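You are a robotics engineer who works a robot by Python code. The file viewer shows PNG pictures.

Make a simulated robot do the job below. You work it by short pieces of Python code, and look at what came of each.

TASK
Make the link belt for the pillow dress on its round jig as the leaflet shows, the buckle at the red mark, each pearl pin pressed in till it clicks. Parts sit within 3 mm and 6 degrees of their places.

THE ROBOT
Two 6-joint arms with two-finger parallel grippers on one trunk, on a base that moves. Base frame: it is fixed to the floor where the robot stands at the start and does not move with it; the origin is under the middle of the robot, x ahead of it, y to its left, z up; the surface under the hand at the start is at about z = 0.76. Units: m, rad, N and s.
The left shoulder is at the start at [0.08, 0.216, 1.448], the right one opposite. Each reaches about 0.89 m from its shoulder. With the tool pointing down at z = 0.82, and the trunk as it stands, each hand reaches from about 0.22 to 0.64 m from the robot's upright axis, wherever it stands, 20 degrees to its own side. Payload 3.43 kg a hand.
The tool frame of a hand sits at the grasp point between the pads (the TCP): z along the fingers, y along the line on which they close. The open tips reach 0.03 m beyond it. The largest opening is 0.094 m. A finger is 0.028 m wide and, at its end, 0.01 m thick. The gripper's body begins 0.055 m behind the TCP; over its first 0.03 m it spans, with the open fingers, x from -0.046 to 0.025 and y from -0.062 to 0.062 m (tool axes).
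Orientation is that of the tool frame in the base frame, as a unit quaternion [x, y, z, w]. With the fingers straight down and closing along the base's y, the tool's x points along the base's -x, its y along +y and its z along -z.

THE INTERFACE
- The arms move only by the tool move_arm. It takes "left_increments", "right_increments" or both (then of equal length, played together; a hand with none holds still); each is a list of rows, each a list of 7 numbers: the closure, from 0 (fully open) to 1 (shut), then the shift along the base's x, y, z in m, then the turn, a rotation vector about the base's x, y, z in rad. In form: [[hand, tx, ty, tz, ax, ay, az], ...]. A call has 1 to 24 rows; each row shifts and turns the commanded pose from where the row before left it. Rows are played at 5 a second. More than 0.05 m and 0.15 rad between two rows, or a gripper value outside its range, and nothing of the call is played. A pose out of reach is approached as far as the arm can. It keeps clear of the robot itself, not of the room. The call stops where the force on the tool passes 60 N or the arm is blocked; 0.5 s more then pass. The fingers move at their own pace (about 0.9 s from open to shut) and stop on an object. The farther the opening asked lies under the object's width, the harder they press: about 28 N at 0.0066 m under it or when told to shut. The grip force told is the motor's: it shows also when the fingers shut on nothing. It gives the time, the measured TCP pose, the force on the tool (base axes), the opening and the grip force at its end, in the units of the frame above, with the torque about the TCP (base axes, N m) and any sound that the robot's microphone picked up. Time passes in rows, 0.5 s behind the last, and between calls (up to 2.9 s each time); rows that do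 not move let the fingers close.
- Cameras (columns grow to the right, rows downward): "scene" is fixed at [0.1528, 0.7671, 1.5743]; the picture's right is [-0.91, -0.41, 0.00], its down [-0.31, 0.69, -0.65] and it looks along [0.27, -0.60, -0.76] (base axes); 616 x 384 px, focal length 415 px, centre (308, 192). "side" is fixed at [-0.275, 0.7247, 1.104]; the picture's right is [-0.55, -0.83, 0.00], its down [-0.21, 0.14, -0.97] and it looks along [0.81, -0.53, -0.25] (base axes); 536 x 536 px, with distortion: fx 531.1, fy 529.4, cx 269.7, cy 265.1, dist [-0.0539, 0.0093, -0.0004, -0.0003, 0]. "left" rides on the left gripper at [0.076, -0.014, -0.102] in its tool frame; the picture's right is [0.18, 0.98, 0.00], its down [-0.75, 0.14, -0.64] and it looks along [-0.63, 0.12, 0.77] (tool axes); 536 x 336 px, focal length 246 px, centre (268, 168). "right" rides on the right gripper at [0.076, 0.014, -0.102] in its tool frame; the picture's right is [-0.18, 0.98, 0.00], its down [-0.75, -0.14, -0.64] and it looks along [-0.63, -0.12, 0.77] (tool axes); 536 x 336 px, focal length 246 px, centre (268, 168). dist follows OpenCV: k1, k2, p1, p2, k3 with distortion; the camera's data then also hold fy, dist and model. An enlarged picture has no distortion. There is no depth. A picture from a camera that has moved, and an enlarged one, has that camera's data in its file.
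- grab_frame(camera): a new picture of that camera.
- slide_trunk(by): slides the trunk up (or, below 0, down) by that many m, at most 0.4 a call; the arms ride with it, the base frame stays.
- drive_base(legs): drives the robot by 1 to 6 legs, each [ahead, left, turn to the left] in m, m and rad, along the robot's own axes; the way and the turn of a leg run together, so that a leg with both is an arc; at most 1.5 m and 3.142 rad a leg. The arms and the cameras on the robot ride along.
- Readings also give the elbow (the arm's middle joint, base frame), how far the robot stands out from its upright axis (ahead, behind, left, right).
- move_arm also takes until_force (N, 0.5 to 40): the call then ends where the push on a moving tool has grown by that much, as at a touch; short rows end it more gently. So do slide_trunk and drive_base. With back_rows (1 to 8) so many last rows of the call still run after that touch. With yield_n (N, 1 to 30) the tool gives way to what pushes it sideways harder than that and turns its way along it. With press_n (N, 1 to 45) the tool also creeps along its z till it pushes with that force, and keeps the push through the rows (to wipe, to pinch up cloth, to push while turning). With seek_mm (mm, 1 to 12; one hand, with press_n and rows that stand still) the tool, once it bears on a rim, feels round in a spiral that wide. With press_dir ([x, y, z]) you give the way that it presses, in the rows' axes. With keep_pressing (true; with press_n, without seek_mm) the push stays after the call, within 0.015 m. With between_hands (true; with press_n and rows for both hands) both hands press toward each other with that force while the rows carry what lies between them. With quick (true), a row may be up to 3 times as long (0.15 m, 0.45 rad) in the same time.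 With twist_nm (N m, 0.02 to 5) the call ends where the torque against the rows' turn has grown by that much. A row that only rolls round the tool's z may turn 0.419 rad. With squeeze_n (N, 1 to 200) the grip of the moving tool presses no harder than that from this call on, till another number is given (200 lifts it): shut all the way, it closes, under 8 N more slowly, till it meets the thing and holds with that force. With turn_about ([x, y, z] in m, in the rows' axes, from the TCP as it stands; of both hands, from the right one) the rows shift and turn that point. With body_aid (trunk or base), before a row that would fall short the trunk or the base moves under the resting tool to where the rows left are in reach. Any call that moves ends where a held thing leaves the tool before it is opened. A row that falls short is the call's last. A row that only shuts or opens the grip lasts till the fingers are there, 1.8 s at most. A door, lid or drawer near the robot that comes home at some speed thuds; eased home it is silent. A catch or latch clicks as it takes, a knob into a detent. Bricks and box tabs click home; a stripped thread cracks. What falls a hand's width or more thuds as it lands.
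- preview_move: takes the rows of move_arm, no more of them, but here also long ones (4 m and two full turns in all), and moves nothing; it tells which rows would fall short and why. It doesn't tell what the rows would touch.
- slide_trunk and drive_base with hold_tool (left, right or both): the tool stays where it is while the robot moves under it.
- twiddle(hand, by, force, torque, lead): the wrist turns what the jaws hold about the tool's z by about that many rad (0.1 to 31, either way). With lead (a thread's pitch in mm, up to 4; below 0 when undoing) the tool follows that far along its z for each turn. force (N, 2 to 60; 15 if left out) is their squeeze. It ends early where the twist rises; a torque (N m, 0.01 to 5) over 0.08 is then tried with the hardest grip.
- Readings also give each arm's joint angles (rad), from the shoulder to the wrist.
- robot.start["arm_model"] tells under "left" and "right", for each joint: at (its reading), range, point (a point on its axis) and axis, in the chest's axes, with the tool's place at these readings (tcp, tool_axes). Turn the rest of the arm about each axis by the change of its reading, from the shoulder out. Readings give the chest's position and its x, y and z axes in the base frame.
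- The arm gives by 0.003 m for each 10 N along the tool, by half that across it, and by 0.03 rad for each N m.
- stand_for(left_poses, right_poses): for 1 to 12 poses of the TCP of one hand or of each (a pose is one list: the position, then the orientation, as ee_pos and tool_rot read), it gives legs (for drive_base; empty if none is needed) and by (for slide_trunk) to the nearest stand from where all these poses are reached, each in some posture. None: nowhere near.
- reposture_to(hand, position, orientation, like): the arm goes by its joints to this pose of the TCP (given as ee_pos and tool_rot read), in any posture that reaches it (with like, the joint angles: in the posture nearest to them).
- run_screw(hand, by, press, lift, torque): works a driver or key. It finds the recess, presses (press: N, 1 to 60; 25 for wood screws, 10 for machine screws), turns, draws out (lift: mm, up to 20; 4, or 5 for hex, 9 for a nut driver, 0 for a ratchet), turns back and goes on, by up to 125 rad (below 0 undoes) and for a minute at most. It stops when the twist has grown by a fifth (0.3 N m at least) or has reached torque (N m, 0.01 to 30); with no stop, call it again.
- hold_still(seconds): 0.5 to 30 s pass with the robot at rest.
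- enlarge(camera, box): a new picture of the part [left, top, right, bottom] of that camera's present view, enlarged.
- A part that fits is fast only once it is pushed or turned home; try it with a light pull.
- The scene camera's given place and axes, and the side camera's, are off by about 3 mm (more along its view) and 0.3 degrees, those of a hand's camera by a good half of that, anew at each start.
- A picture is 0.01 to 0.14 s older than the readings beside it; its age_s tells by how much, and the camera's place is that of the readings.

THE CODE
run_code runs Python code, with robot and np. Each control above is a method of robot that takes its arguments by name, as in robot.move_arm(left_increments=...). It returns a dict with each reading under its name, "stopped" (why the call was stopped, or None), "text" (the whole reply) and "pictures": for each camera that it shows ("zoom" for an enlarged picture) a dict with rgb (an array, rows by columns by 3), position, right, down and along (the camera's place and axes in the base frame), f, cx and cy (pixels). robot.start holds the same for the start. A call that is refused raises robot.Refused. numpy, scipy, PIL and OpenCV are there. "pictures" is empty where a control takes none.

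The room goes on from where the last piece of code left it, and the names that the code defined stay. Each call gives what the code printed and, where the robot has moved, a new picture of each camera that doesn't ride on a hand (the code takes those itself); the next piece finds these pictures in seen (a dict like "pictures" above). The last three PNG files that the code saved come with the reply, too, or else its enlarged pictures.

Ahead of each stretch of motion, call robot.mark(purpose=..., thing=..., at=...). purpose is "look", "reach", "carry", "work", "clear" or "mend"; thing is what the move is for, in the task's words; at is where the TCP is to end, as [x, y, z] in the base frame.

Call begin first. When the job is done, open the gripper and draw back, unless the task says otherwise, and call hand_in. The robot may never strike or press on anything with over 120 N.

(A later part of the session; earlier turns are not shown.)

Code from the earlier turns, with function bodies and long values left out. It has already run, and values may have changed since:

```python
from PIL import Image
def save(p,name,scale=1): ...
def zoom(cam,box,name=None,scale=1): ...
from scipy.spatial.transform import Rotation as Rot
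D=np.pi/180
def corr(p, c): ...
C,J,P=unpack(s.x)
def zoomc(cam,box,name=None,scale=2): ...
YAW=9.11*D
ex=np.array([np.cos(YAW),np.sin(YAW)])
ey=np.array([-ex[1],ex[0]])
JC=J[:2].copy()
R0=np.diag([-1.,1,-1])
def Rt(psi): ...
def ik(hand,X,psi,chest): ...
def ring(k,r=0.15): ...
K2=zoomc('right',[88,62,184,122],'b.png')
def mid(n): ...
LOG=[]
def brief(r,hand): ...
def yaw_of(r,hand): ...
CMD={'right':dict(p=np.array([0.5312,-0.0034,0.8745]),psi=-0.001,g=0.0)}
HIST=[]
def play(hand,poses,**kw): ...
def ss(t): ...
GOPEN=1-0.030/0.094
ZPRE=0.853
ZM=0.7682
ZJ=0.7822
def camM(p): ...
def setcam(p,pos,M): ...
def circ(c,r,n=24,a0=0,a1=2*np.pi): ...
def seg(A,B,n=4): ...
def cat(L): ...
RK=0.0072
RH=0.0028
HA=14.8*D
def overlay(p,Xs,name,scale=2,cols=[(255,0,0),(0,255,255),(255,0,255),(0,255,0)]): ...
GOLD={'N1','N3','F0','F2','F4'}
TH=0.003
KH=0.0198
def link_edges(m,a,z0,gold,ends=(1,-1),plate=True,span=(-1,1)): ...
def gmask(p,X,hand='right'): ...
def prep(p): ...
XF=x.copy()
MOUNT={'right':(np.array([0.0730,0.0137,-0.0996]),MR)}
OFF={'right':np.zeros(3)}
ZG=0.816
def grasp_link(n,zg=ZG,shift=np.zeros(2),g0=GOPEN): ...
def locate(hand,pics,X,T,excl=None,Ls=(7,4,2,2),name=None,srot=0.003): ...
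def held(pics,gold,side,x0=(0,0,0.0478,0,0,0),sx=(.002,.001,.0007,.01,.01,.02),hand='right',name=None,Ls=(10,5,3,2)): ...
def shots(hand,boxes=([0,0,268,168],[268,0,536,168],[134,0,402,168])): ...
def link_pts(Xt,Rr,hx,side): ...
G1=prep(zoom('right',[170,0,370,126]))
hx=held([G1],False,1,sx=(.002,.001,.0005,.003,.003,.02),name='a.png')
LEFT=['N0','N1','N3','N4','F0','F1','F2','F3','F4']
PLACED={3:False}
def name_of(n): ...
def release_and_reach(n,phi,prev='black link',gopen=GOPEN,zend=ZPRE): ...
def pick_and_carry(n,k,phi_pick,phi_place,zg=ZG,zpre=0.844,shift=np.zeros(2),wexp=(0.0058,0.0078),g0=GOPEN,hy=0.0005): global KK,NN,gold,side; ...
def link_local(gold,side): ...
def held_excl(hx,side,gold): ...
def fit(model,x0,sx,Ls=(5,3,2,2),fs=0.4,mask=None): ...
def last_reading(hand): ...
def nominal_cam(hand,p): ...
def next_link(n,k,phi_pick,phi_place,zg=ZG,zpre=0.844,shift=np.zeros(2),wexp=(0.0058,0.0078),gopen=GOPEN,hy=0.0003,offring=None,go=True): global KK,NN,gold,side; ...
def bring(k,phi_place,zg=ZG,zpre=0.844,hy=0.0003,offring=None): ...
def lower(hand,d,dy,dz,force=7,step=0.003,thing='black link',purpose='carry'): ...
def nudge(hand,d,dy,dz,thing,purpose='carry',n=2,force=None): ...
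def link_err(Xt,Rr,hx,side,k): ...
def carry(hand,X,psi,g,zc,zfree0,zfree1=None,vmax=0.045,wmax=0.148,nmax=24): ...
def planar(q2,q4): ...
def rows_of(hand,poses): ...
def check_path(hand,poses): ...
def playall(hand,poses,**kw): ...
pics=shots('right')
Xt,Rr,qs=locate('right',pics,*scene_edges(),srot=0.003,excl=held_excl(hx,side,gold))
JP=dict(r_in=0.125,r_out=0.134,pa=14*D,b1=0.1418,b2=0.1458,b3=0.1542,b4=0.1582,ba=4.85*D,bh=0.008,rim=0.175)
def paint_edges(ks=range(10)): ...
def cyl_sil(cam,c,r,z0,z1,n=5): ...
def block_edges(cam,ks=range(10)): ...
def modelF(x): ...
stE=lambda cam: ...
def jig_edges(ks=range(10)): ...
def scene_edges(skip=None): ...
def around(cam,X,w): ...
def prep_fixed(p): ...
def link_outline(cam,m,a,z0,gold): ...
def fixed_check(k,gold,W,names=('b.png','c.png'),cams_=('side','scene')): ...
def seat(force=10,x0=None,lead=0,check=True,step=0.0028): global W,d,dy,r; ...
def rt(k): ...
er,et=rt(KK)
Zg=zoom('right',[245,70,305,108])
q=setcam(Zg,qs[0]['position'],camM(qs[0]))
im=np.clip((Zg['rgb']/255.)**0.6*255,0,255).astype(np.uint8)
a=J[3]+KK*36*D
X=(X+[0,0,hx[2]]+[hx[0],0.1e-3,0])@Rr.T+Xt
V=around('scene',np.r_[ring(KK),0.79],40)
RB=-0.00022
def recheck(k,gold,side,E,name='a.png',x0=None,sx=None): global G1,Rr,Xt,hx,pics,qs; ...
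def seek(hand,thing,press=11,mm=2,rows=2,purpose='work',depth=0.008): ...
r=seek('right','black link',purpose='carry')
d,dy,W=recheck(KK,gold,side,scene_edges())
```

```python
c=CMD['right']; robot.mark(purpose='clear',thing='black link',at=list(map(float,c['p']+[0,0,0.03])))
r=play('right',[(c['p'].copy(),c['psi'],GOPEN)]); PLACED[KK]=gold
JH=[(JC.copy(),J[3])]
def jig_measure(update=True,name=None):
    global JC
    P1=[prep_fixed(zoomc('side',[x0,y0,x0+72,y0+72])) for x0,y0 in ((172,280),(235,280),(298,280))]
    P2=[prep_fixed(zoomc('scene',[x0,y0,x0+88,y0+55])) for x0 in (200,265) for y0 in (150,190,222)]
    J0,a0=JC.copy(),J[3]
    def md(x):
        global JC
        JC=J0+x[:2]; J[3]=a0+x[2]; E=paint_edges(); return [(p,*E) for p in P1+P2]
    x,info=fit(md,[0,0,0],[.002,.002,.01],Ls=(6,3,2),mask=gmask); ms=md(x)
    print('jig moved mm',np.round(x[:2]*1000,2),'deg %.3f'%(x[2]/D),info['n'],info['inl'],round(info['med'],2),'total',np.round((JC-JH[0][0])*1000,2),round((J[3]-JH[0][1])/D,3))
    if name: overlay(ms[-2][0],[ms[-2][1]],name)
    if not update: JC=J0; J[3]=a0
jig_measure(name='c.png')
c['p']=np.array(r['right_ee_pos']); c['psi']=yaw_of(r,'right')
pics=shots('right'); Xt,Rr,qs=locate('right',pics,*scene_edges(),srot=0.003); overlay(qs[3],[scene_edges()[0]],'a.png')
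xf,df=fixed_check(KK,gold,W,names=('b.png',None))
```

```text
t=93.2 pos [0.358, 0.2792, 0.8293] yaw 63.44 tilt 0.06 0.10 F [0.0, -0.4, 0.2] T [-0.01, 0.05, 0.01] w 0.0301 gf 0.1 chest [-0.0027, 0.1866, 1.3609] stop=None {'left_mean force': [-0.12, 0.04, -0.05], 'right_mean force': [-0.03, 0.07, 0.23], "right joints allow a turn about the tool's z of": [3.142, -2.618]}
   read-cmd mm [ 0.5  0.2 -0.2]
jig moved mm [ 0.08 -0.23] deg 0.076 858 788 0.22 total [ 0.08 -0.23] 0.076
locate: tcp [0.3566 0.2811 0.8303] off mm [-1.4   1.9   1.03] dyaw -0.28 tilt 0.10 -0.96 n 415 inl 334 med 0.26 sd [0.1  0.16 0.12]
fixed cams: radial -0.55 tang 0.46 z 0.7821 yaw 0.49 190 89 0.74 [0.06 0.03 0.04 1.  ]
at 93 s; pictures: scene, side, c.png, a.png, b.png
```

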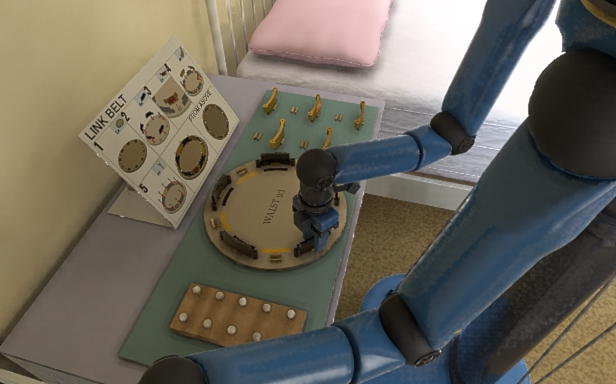

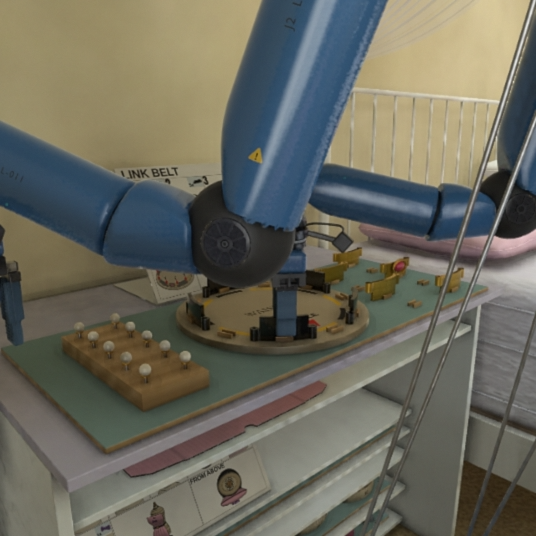

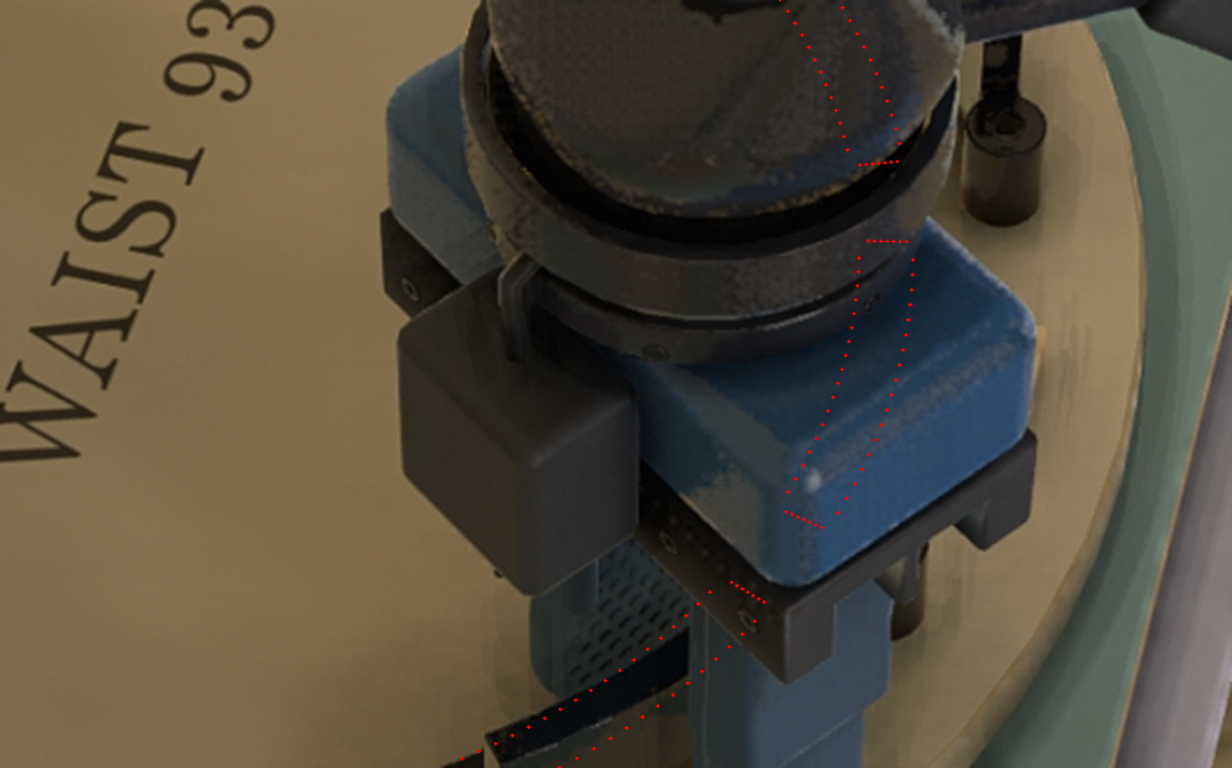

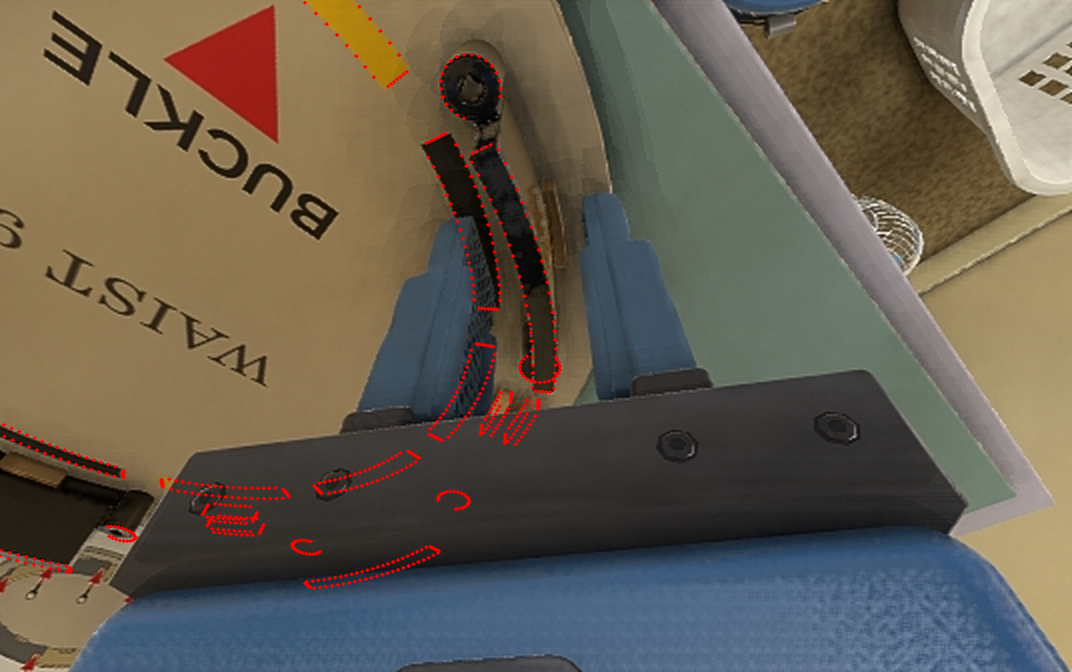

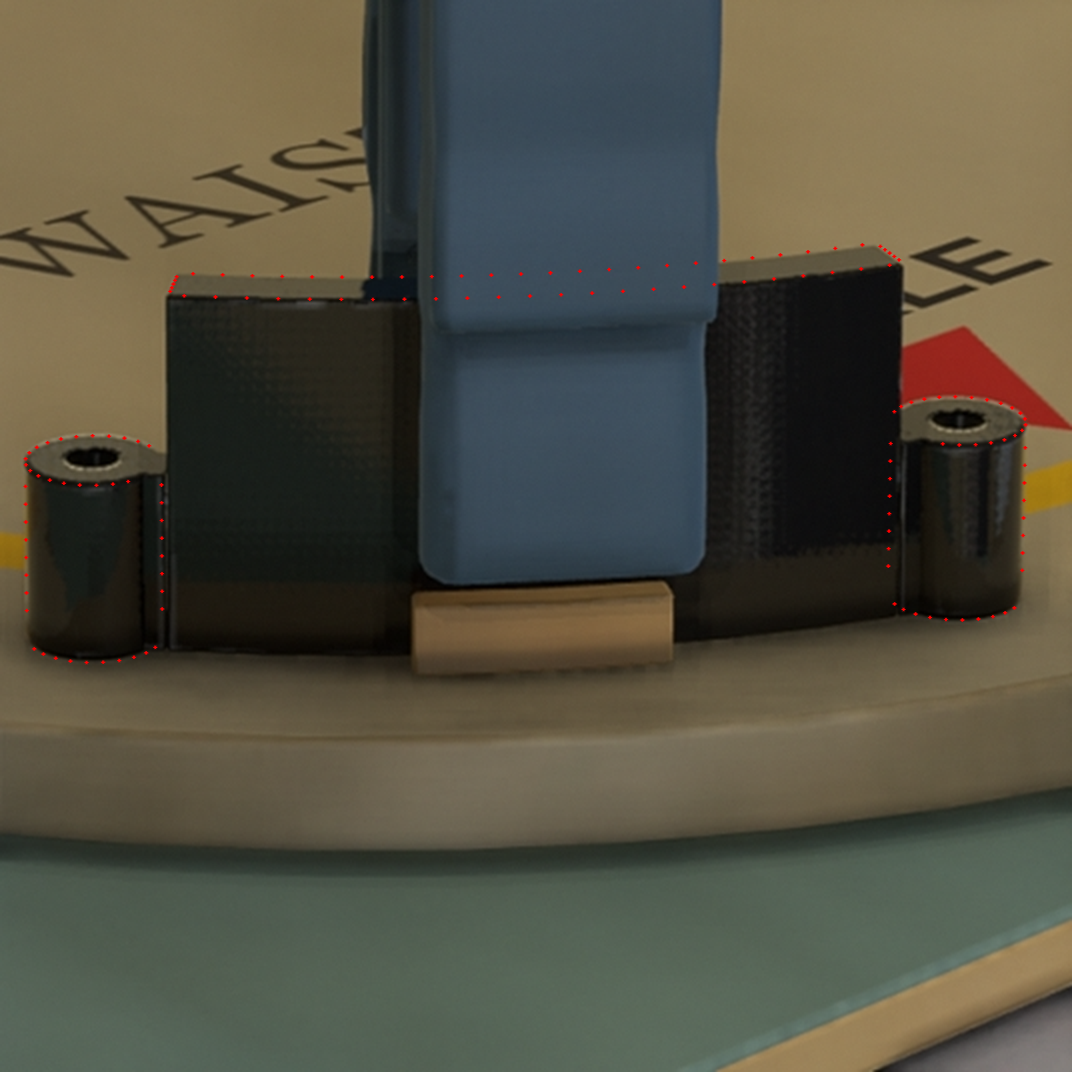

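```python
K1=around('side',np.r_[mid('F2'),0.79],48); K3=around('scene',np.r_[mid('F2'),0.79],60)
K2c=corr(K2['raw'],XF[:6])
def tor(off,a,b,zc,rt_):
    t=np.linspace(0,2*np.pi,40,endpoint=False); m=mid('F2')
    f=lambda o,aa,bb: np.stack([m[0]-ex[0]*o+ey[0]*aa*np.cos(t),m[1]-ex[1]*o+ey[1]*aa*np.cos(t),ZM+zc+bb*np.sin(t)],1)
    return [f(off+rt_,a,b),f(off,a+rt_,b+rt_),np.r_[m-ex*0.0095,ZM+zc]]
for p,nm in ((K1,'a.png'),(K2c,'b.png'),(K3,'c.png')): overlay(p,tor(0.0058,0.022,0.0135,0.0245,0.0028)+[link_edges(mid('F2'),YAW+np.pi,ZM,True)[0]],nm)
```

```text
at 93 s; pictures: a.png, b.png, c.png
```

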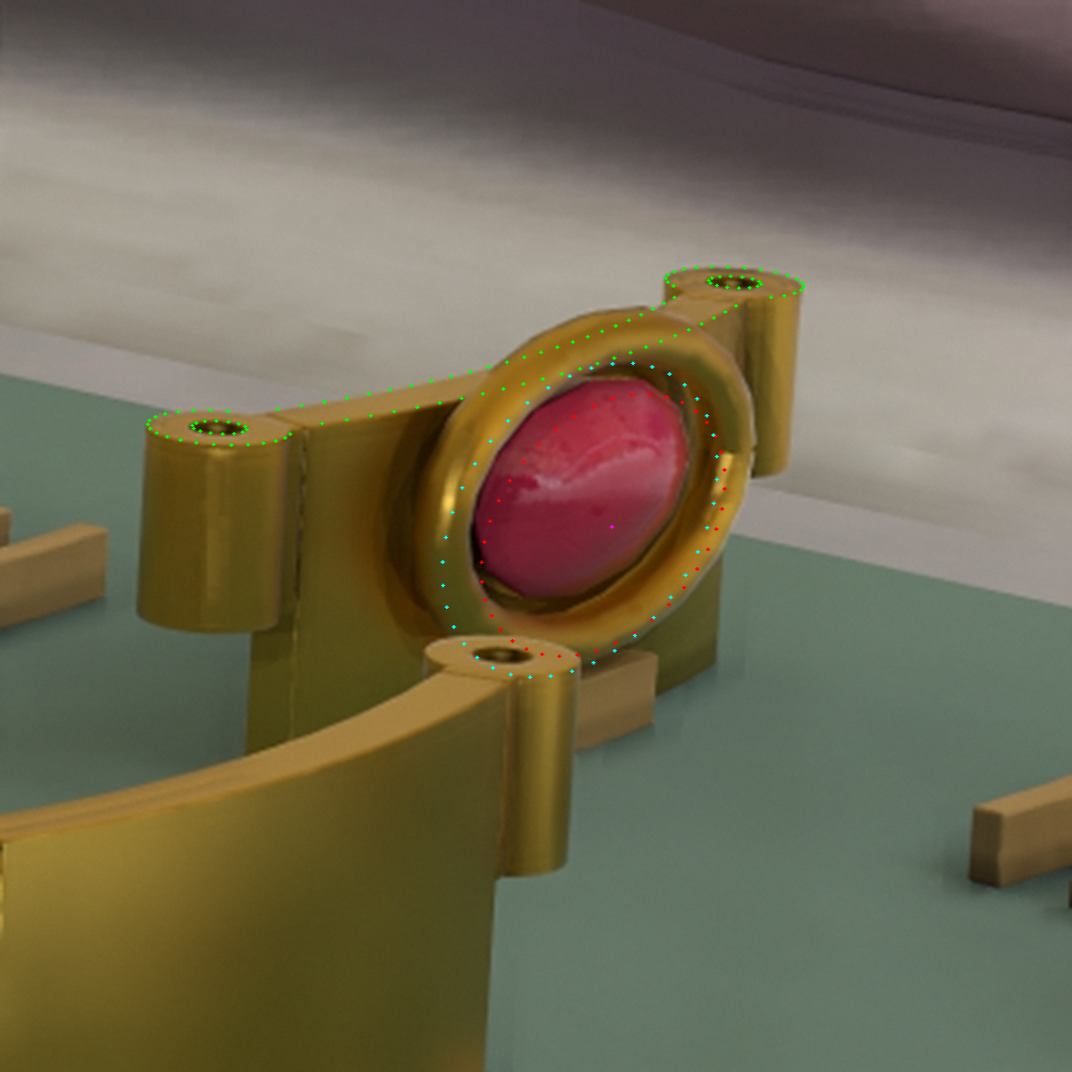

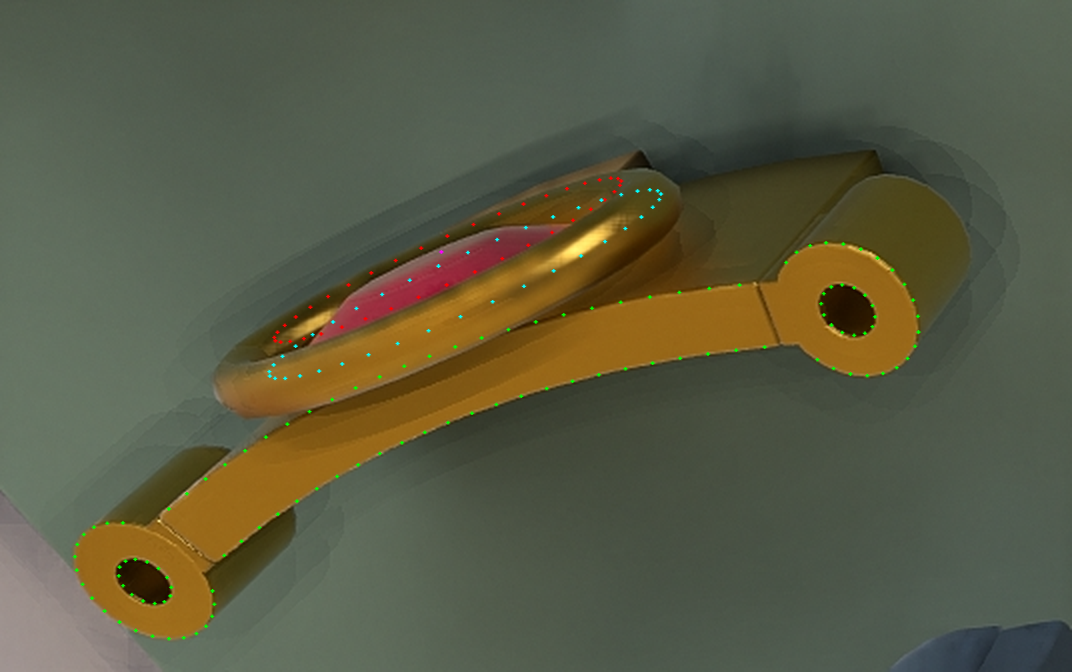

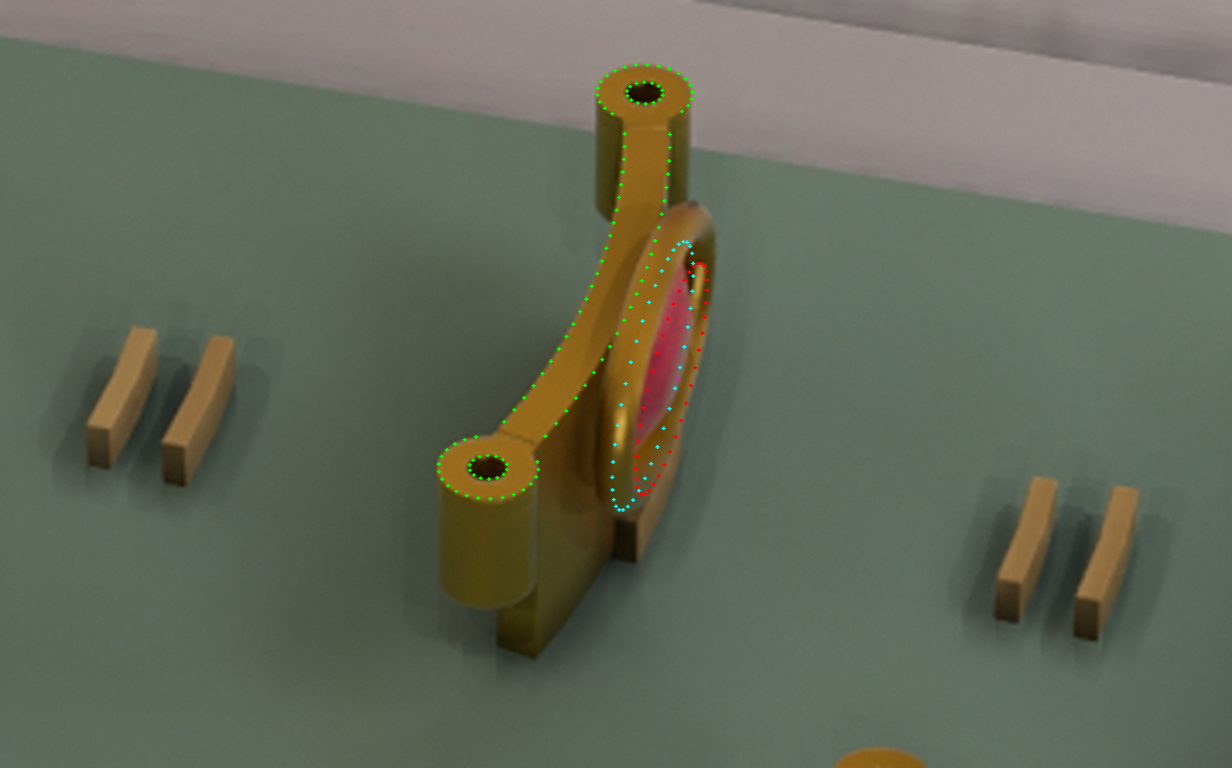

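```python
def scene_edges(skip=None,placed=False):
    c=CMD['right']; cam=c['p']+Rt(c['psi'])@MOUNT['right'][0]
    L=[paint_edges(),block_edges(cam,[k for k in range(10) if k not in PLACED])]+[link_edges(mid(n),YAW+np.pi,ZM,n in GOLD) for n in LEFT if n!=skip]
    if placed: L+=[link_edges(ring(k),J[3]+k*36*D,ZJ,g_) for k,g_ in PLACED.items()]
    return cat(L)
c=CMD['right']; OFF['right']=np.array([-0.0014,0.0008,0.0008])
NN='F2'; KK=0; gold=True; side=-1
tgt=np.r_[mid('F2')-0.0026*ex,ZPRE]-OFF['right']
robot.mark(purpose='reach',thing='buckle',at=[*map(float,tgt[:2]),ZG])
r=playall('right',carry('right',tgt,YAW+90*D,GOPEN,0.872,0.858,0.855))
pics=shots('right'); Xt,Rr,qs=locate('right',pics,*scene_edges(),srot=0.003); overlay(qs[3],[scene_edges()[0]],'a.png')
jig_measure()
```

```text
t=97.1 pos [0.5451, -0.1787, 0.8495] yaw 98.67 tilt -0.66 -0.11 F [0.1, -0.6, -0.5] T [-0.01, -0.01, -0.01] w 0.0301 gf 0.0 chest [-0.0029, 0.1865, 1.3609] stop=None {"right joints allow a turn about the tool's z of": [5.061, -0.873]}
   read-cmd mm [-0.6364 -4.5856 -2.7   ]
locate: tcp [ 0.5419 -0.1735  0.8527] off mm [-3.84  0.6   0.46] dyaw -0.77 tilt -1.68 -1.45 n 353 inl 185 med 0.66 sd [0.12 0.21 0.08]
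jig moved mm [-0.01 -0.  ] deg -0.000 1084 1003 0.21 total [ 0.07 -0.23] 0.076
at 97 s; pictures: scene, side, a.png
```

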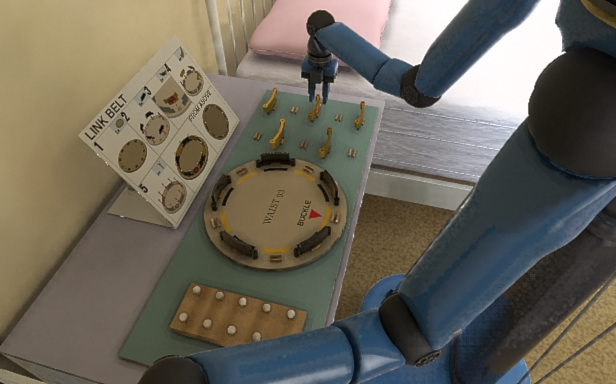

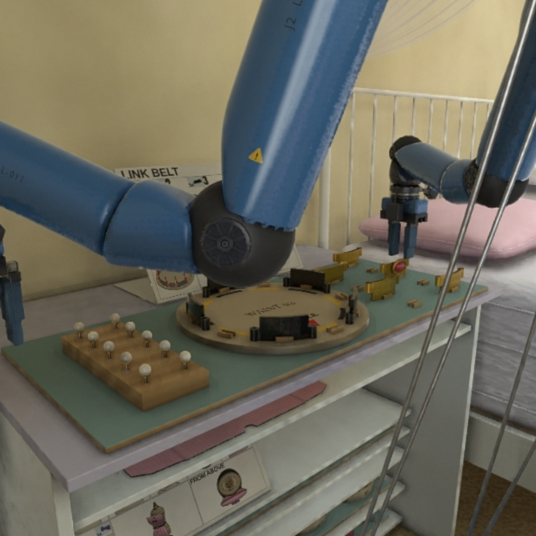

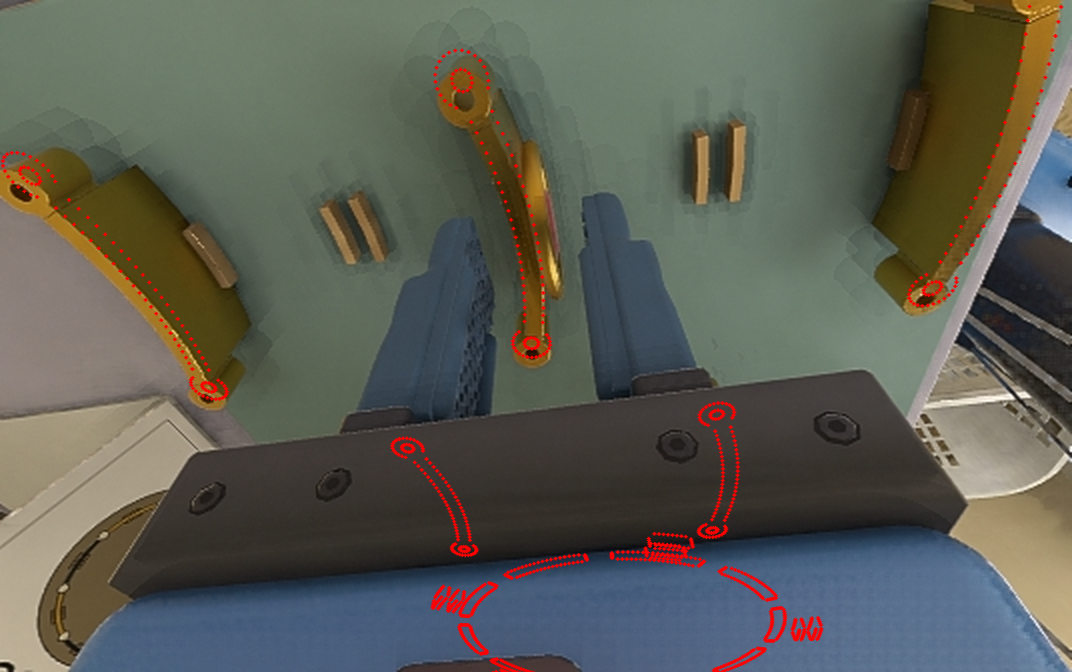

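```python
OFF['right']=np.array(r['right_ee_pos'])-c['p']+[-0.0012,0.0005,0.0006]
Xt,Rr,qs=locate('right',pics,*scene_edges(),srot=0.003,Ls=(9,6,4,2,2)); overlay(qs[3],[scene_edges()[0]],'a.png')
print(r['right_joint angles'])
```

```text
locate: tcp [ 0.5431 -0.1786  0.85  ] off mm [-2.62 -4.45 -2.18] dyaw -0.36 tilt -0.56 -0.08 n 606 inl 535 med 0.28 sd [0.05 0.12 0.04]
[0.517, 0.307, 0.0, 1.466, 0.002, -1.763, -2.086]
at 97 s; pictures: a.png
```

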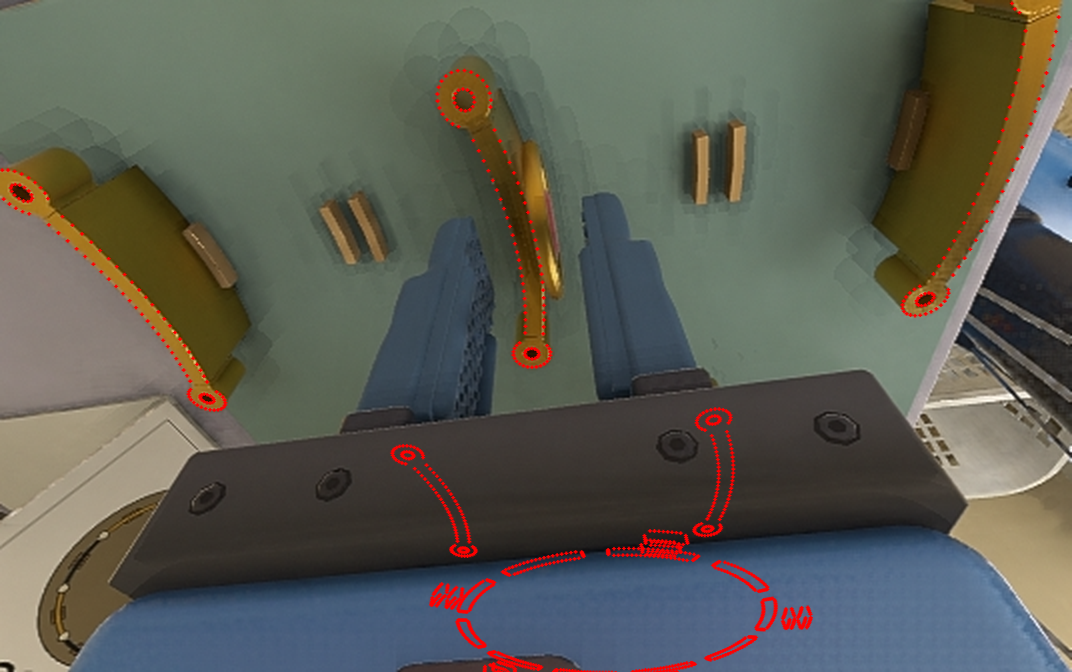

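```python
c['p']=Xt-np.array([-0.0016,0,0.001]); OFF['right']=np.array([-0.0016,0,0.001]); c['psi']+=-0.3*D
tgt=np.r_[mid('F2')-0.0026*ex,ZG]-OFF['right']; p0=c['p'].copy()
robot.mark(purpose='reach',thing='buckle',at=list(map(float,tgt)))
poses=[(np.r_[p0[:2]+(tgt-p0)[:2]*a,p0[2]+(tgt-p0)[2]*b],YAW+90*D,GOPEN) for a,b in ((0.7,0.2),(1,0.55),(1,0.85),(1,1))]+[(tgt,YAW+90*D,1.0)]
r=play('right',poses); print(r['right_joint angles'])
LEFT.remove('F2')
pics=shots('right'); G1=prep(zoom('right',[170,0,370,126]))
HB=(0,-0.0028,0.0478,0,0,0)
hx=held([G1],True,-1,x0=HB,sx=(.002,.001,.0005,.004,.003,.015),name='a.png')
Xt,Rr,qs=locate('right',pics,*scene_edges(),srot=0.003,excl=held_excl(hx,side,gold))
print(link_pts(Xt,Rr,hx,side),mid('F2'))
K1=around('side',np.r_[mid('F2'),0.79],60); save(K1,'b.png',2)
```

```text
t=98.9 pos [0.5476, -0.1715, 0.8153] yaw 99.24 tilt -0.50 -0.12 F [0.7, 0.0, -0.2] T [0.01, -0.05, 0.01] w 0.0145 gf 28.4 chest [-0.0027, 0.1865, 1.3609] stop=None {"right joints allow a turn about the tool's z of": [5.061, -0.873]}
   read-cmd mm [1.6636 1.8144 0.3   ]
[0.504, 0.302, 0.0, 1.367, 0.002, -1.658, -2.079]
held: mm [ 0.33 -4.02 48.62] deg [-0.23 -0.06  0.26] n 95 inl 62 med 0.48 sd [0.07 0.1  0.28] [0.23 0.17 0.1 ]
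locate: tcp [ 0.5458 -0.1728  0.816 ] off mm [-0.15  0.47  0.96] dyaw 0.19 tilt -0.42 0.08 n 108 inl 101 med 0.18 sd [0.59 0.22 0.09]
[[ 0.5646 -0.2171  0.7673]
 [ 0.55   -0.1255  0.7675]
 [ 0.55   -0.1724  0.7674]] [ 0.5469 -0.1729]
at 99 s; pictures: scene, side, a.png, b.png
```

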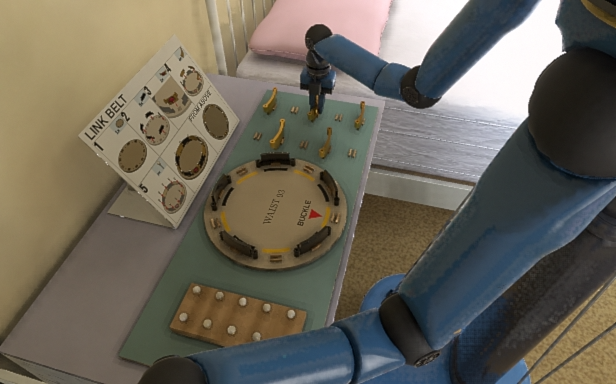

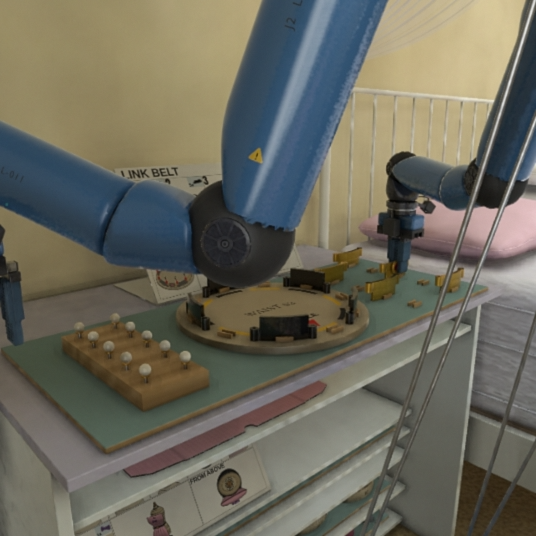

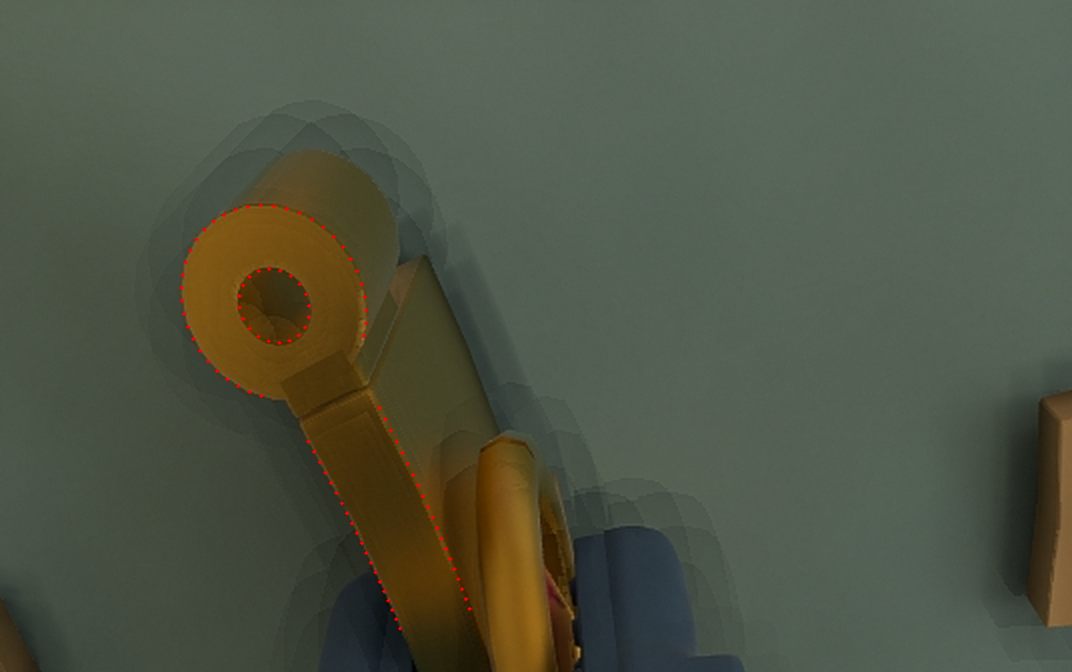

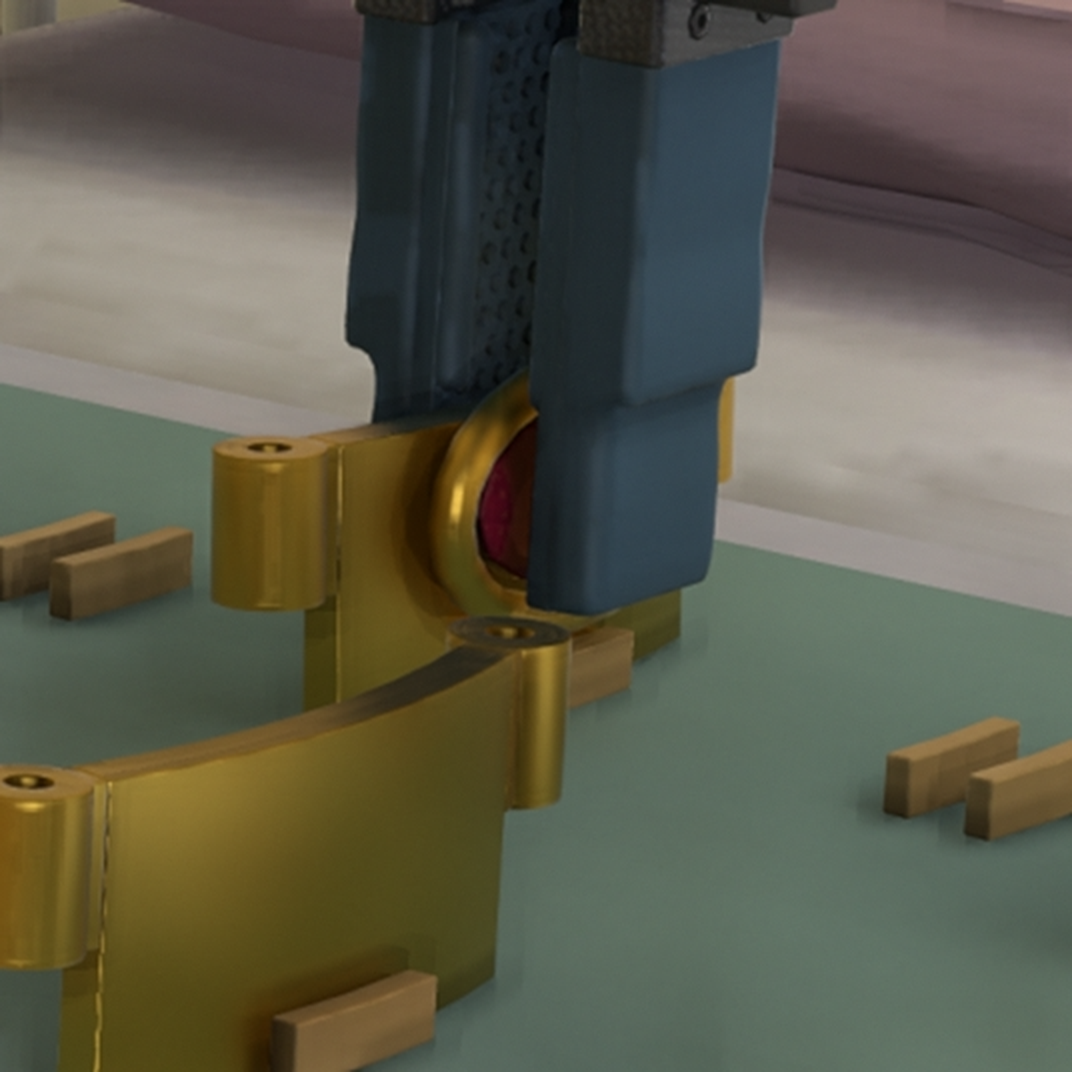

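```python
def link_local(gold,side):
    a=side*90*D; c=-0.15*np.array([np.cos(a),np.sin(a)]); e=-side; L=[]
    sp=(-0.97,-0.45) if side>0 else (0.45,0.97)
    pol=lambda r,t,z: np.r_[c+r*np.array([np.cos(t),np.sin(t)]),z]
    for r in (0.15-TH,0.15+TH): L.append(circ([*c,0.04],r,20,a+sp[0]*HA,a+sp[1]*HA))
    k=pol(0.15,a+e*18*D,0.04 if gold else KH); t0=a+e*108*D
    L.append(circ(k,RK,36,t0-140*D,t0+140*D))
    if gold:
        L.append(circ(k,RH,20)); L.append(circ([*k[:2],0.0202],RK,12,(-20 if side>0 else -60)*D-25*D,(-20 if side>0 else -60)*D+45*D))
        if side<0: L.append(circ([*c,0.0],0.15+TH,16,a+0.58*HA,a+0.98*HA)); L.append(seg(pol(0.15+TH,a+HA,0.001),pol(0.15+TH,a+HA,0.019),8))
    X,T=cat(L); F=np.diag([1.,-1,-1]); return X@F,T@F
hx=held([G1],True,-1,x0=(0,-0.004,0.0478,0,0,0),sx=(.002,.002,.0005,.04,.005,.015),name='a.png')
print(link_pts(Xt,Rr,hx,side),mid('F2'))
K3=around('scene',np.r_[mid('F2'),0.79],60)
overlay(K1,[link_outline(K1['position'],mid('F2'),YAW+np.pi,ZM,True)[0]],'b.png'); overlay(K3,[link_outline(K3['position'],mid('F2'),YAW+np.pi,ZM,True)[0]],'c.png')
```

```text
held: mm [ 0.61 -3.31 47.96] deg [-3.21  0.61  0.23] n 130 inl 84 med 0.30 sd [0.05 0.06 0.19] [0.06 0.11 0.08]
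[[ 0.5625 -0.218   0.7682]
 [ 0.5478 -0.1265  0.7672]
 [ 0.5479 -0.1734  0.7681]] [ 0.5469 -0.1729]
at 99 s; pictures: a.png, b.png, c.png
```

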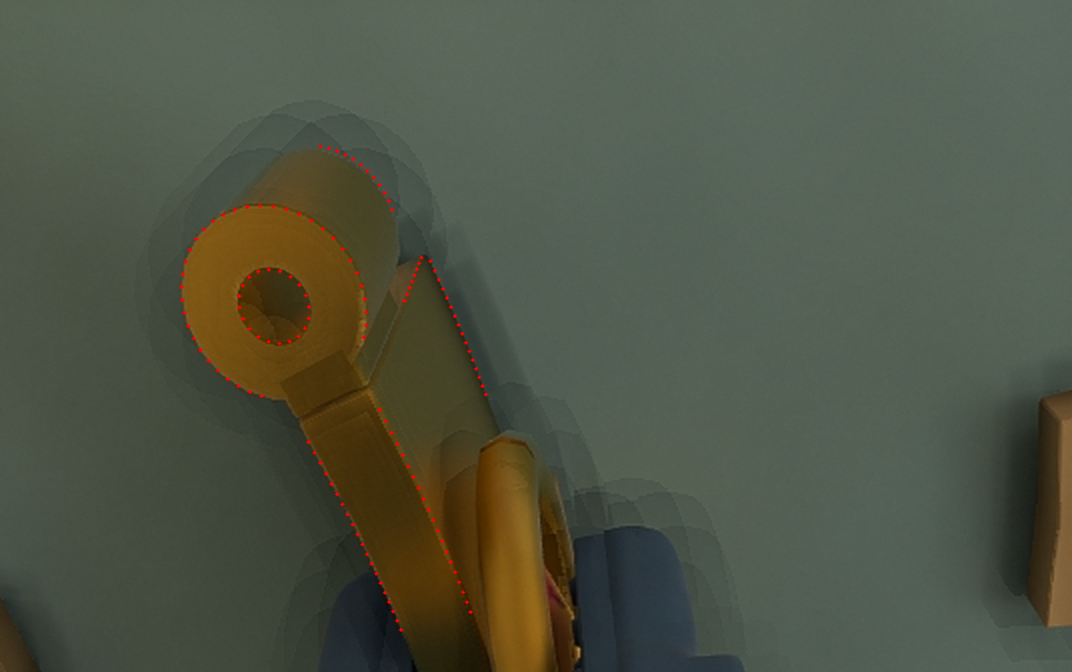

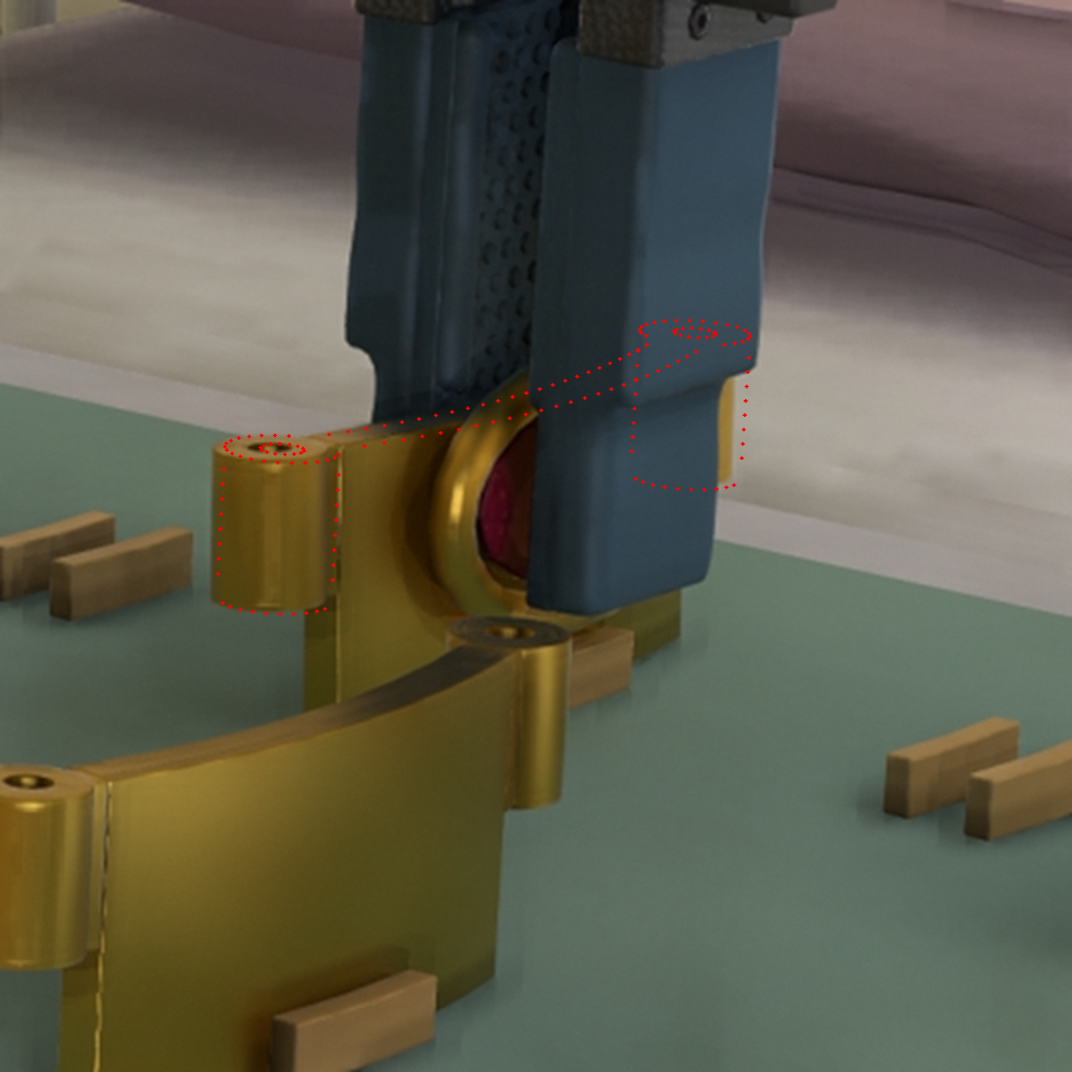

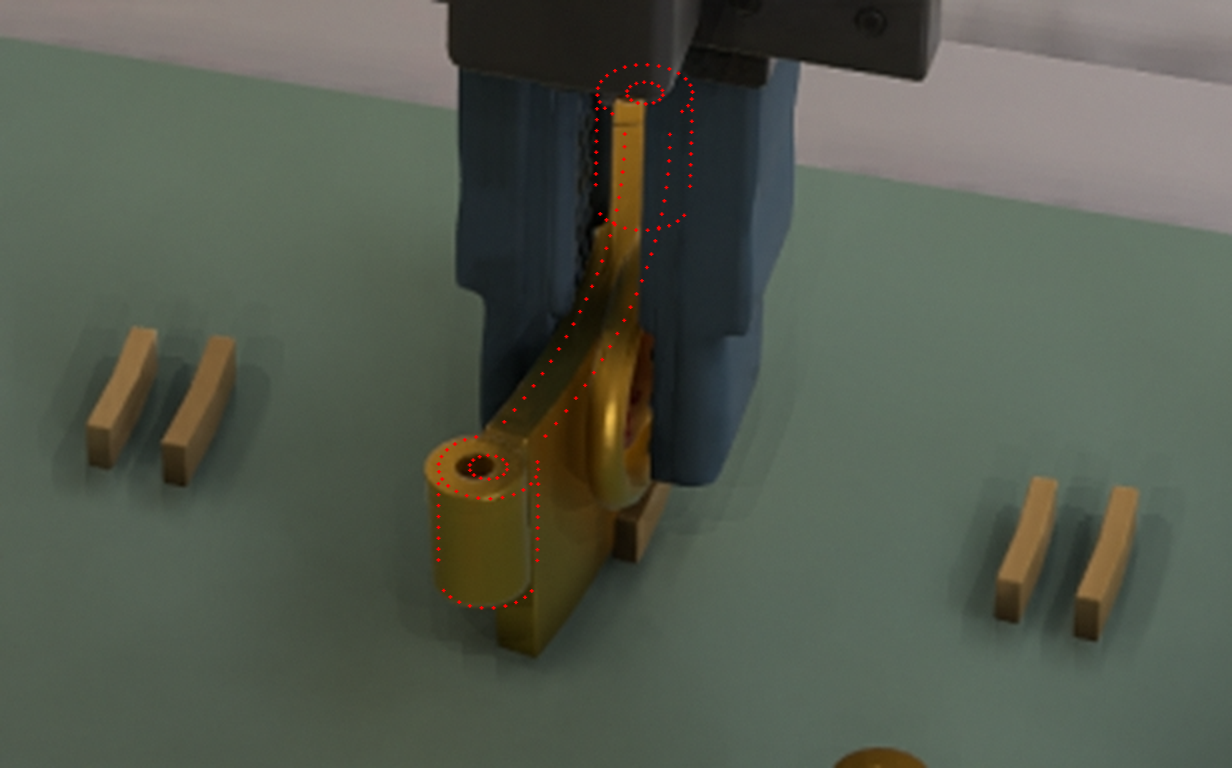

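```python
def link_local(gold,side):
    a=side*90*D; c=-0.15*np.array([np.cos(a),np.sin(a)]); e=-side; L=[]
    sp=(-0.97,-0.45) if side>0 else (0.45,0.97)
    pol=lambda r,t,z: np.r_[c+r*np.array([np.cos(t),np.sin(t)]),z]
    for r in (0.15-TH,0.15+TH): L.append(circ([*c,0.04],r,20,a+sp[0]*HA,a+sp[1]*HA))
    k=pol(0.15,a+e*18*D,0.04 if gold else KH); t0=a+e*108*D
    L.append(circ(k,RK,36,t0-140*D,t0+140*D))
    if gold:
        L.append(circ(k,RH,20))
        if side<0: L.append(circ([*c,0.0],0.15+TH,16,a+0.58*HA,a+0.98*HA)); L.append(seg(pol(0.15+TH,a+HA,0.001),pol(0.15+TH,a+HA,0.019),8))
    X,T=cat(L); F=np.diag([1.,-1,-1]); return X@F,T@F
CMD['right']['tilt']=np.zeros(2)
def Rcmd(psi,tilt): return Rot.from_rotvec([*tilt,0])*Rot.from_euler('z',psi)
def play(hand,poses,**kw):
    c=CMD[hand]; rows=[]; p=c['p'].copy(); psi=c['psi']; tl=c['tilt'].copy()
    for ps in poses:
        X,ps_,g=ps[:3]; t2=np.array(ps[3]) if len(ps)>3 else tl
        X=np.array(X,float); d=X-p; w=(Rcmd(ps_,t2)*Rcmd(psi,tl).inv()).as_rotvec()
        assert np.linalg.norm(d)<=0.0499 and np.linalg.norm(w)<=0.1499,(d,w)
        rows.append([float(np.clip(g,0,1)),*map(float,d),*map(float,w)]); p=X; psi=ps_; tl=t2
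    r=robot.move_arm(**{hand+'_increments':rows},**kw)
    c['p']=p; c['psi']=psi; c['g']=poses[-1][2]; c['tilt']=tl
    LOG.append(r); HIST.append(dict(hand=hand,p=p.copy(),psi=psi,r=r,kw=kw))
    brief(r,hand); print('   read-cmd mm',(np.array(r[hand+'_ee_pos'])-p)*1000,'q',r[hand+'_joint angles'])
    return r
def brief(r,hand):
    R=Rot.from_quat(r[hand+'_tool_rot']).as_matrix(); e=Rot.from_matrix(R@R0.T).as_euler('zyx')/D
    s='t=%.1f pos %s yaw %.2f tilt %.2f %.2f F %s T %s w %.4f gf %.1f stop=%s'%(r['clock'],r[hand+'_ee_pos'],e[0],e[1],e[2],r[hand+'_wrist_force'],r[hand+'_ft_torque'],r[hand+'_gripper_width'],r[hand+'_gripper_force'],(r['stopped'] or 'None')[:95])
    known=set(robot.start)|{'text'}
    extra={k:v for k,v in r.items() if k not in known and 'allow a turn' not in k and not k.startswith('stopped in') and k!=('left' if hand=='right' else 'right')+'_mean force'}
    print(s,extra if extra else '')
def check_path(hand,poses):
    r_=LOG[-1]; Rb=np.array(r_['chest axes']).T; CH=np.array(r_['chest position']); hd=np.arctan2(Rb[1,0],Rb[0,0]); Q=[]
    for ps in poses:
        q,e,_=ik(hand,Rb.T@(np.array(ps[0])-CH),ps[1]-hd,np.zeros(3)); Q.append(np.r_[q,e])
    Q=np.array(Q); ok=Q[:,7].max()<3e-4 and Q[:,5].min()>-1.998 and abs(Q[:,6]).max()<2.9 and Q[:,3].min()>0.3 and Q[:,3].max()<2.5
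    assert ok,('path not ok',Q[:,7].max(),Q[:,5].min(),abs(Q[:,6]).max(),Q[:,3].min(),Q[:,3].max())
def upright_fix(Rr,hx):
    z=Rr@Rot.from_rotvec(hx[3:]).as_matrix()@[0,0,1.]; return np.cross(z,[0,0,-1.])[:2]
hx=held([G1],True,-1,x0=(0,-0.0033,0.0478,-3*D,0,0),sx=(.002,.002,.0005,.02,.003,.015))
tf=upright_fix(Rr,hx); print(tf/D)
Rn=Rot.from_rotvec([*tf,0]).as_matrix()@Rr
loc=link_pts(np.zeros(3),Rn,hx,side)[2]; print(loc)
OFF['right']=np.array([-0.0013,0.0003,0.001])
er,et=rt(0)
tgt=np.r_[ring(0)+RB*er,ZJ+0.026]-loc-OFF['right']; print(tgt)
poses=carry('right',tgt,YAW+90*D,1.0,0.881,0.864,0.876)
n=len(poses); poses=[(*p_,tf*float(ss((i-3)/(n-7)))) for i,p_ in enumerate(poses)]
def rows_of(hand,poses):
    c=CMD[hand]; rows=[]; p=c['p'].copy(); psi=c['psi']; tl=c['tilt'].copy()
    for ps in poses:
        X,ps_,g=ps[:3]; t2=np.array(ps[3]) if len(ps)>3 else tl
        rows.append([float(g),*map(float,np.array(X)-p),*map(float,(Rcmd(ps_,t2)*Rcmd(psi,tl).inv()).as_rotvec())]); p=np.array(X); psi=ps_; tl=t2
    return rows
print(robot.preview_move(right_increments=rows_of('right',poses))['text'])
```

```text
held: mm [ 0.61 -3.3  47.87] deg [-3.22  0.54  0.22] n 119 inl 84 med 0.26 sd [0.05 0.07 0.2 ] [0.06 0.14 0.08]
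[ 0.9672 -2.6734]
[ 0.0043  0.0003 -0.0477]
[0.3394 0.1886 0.8548]
every row is in reach
at 99 s; pictures: scene, side
```

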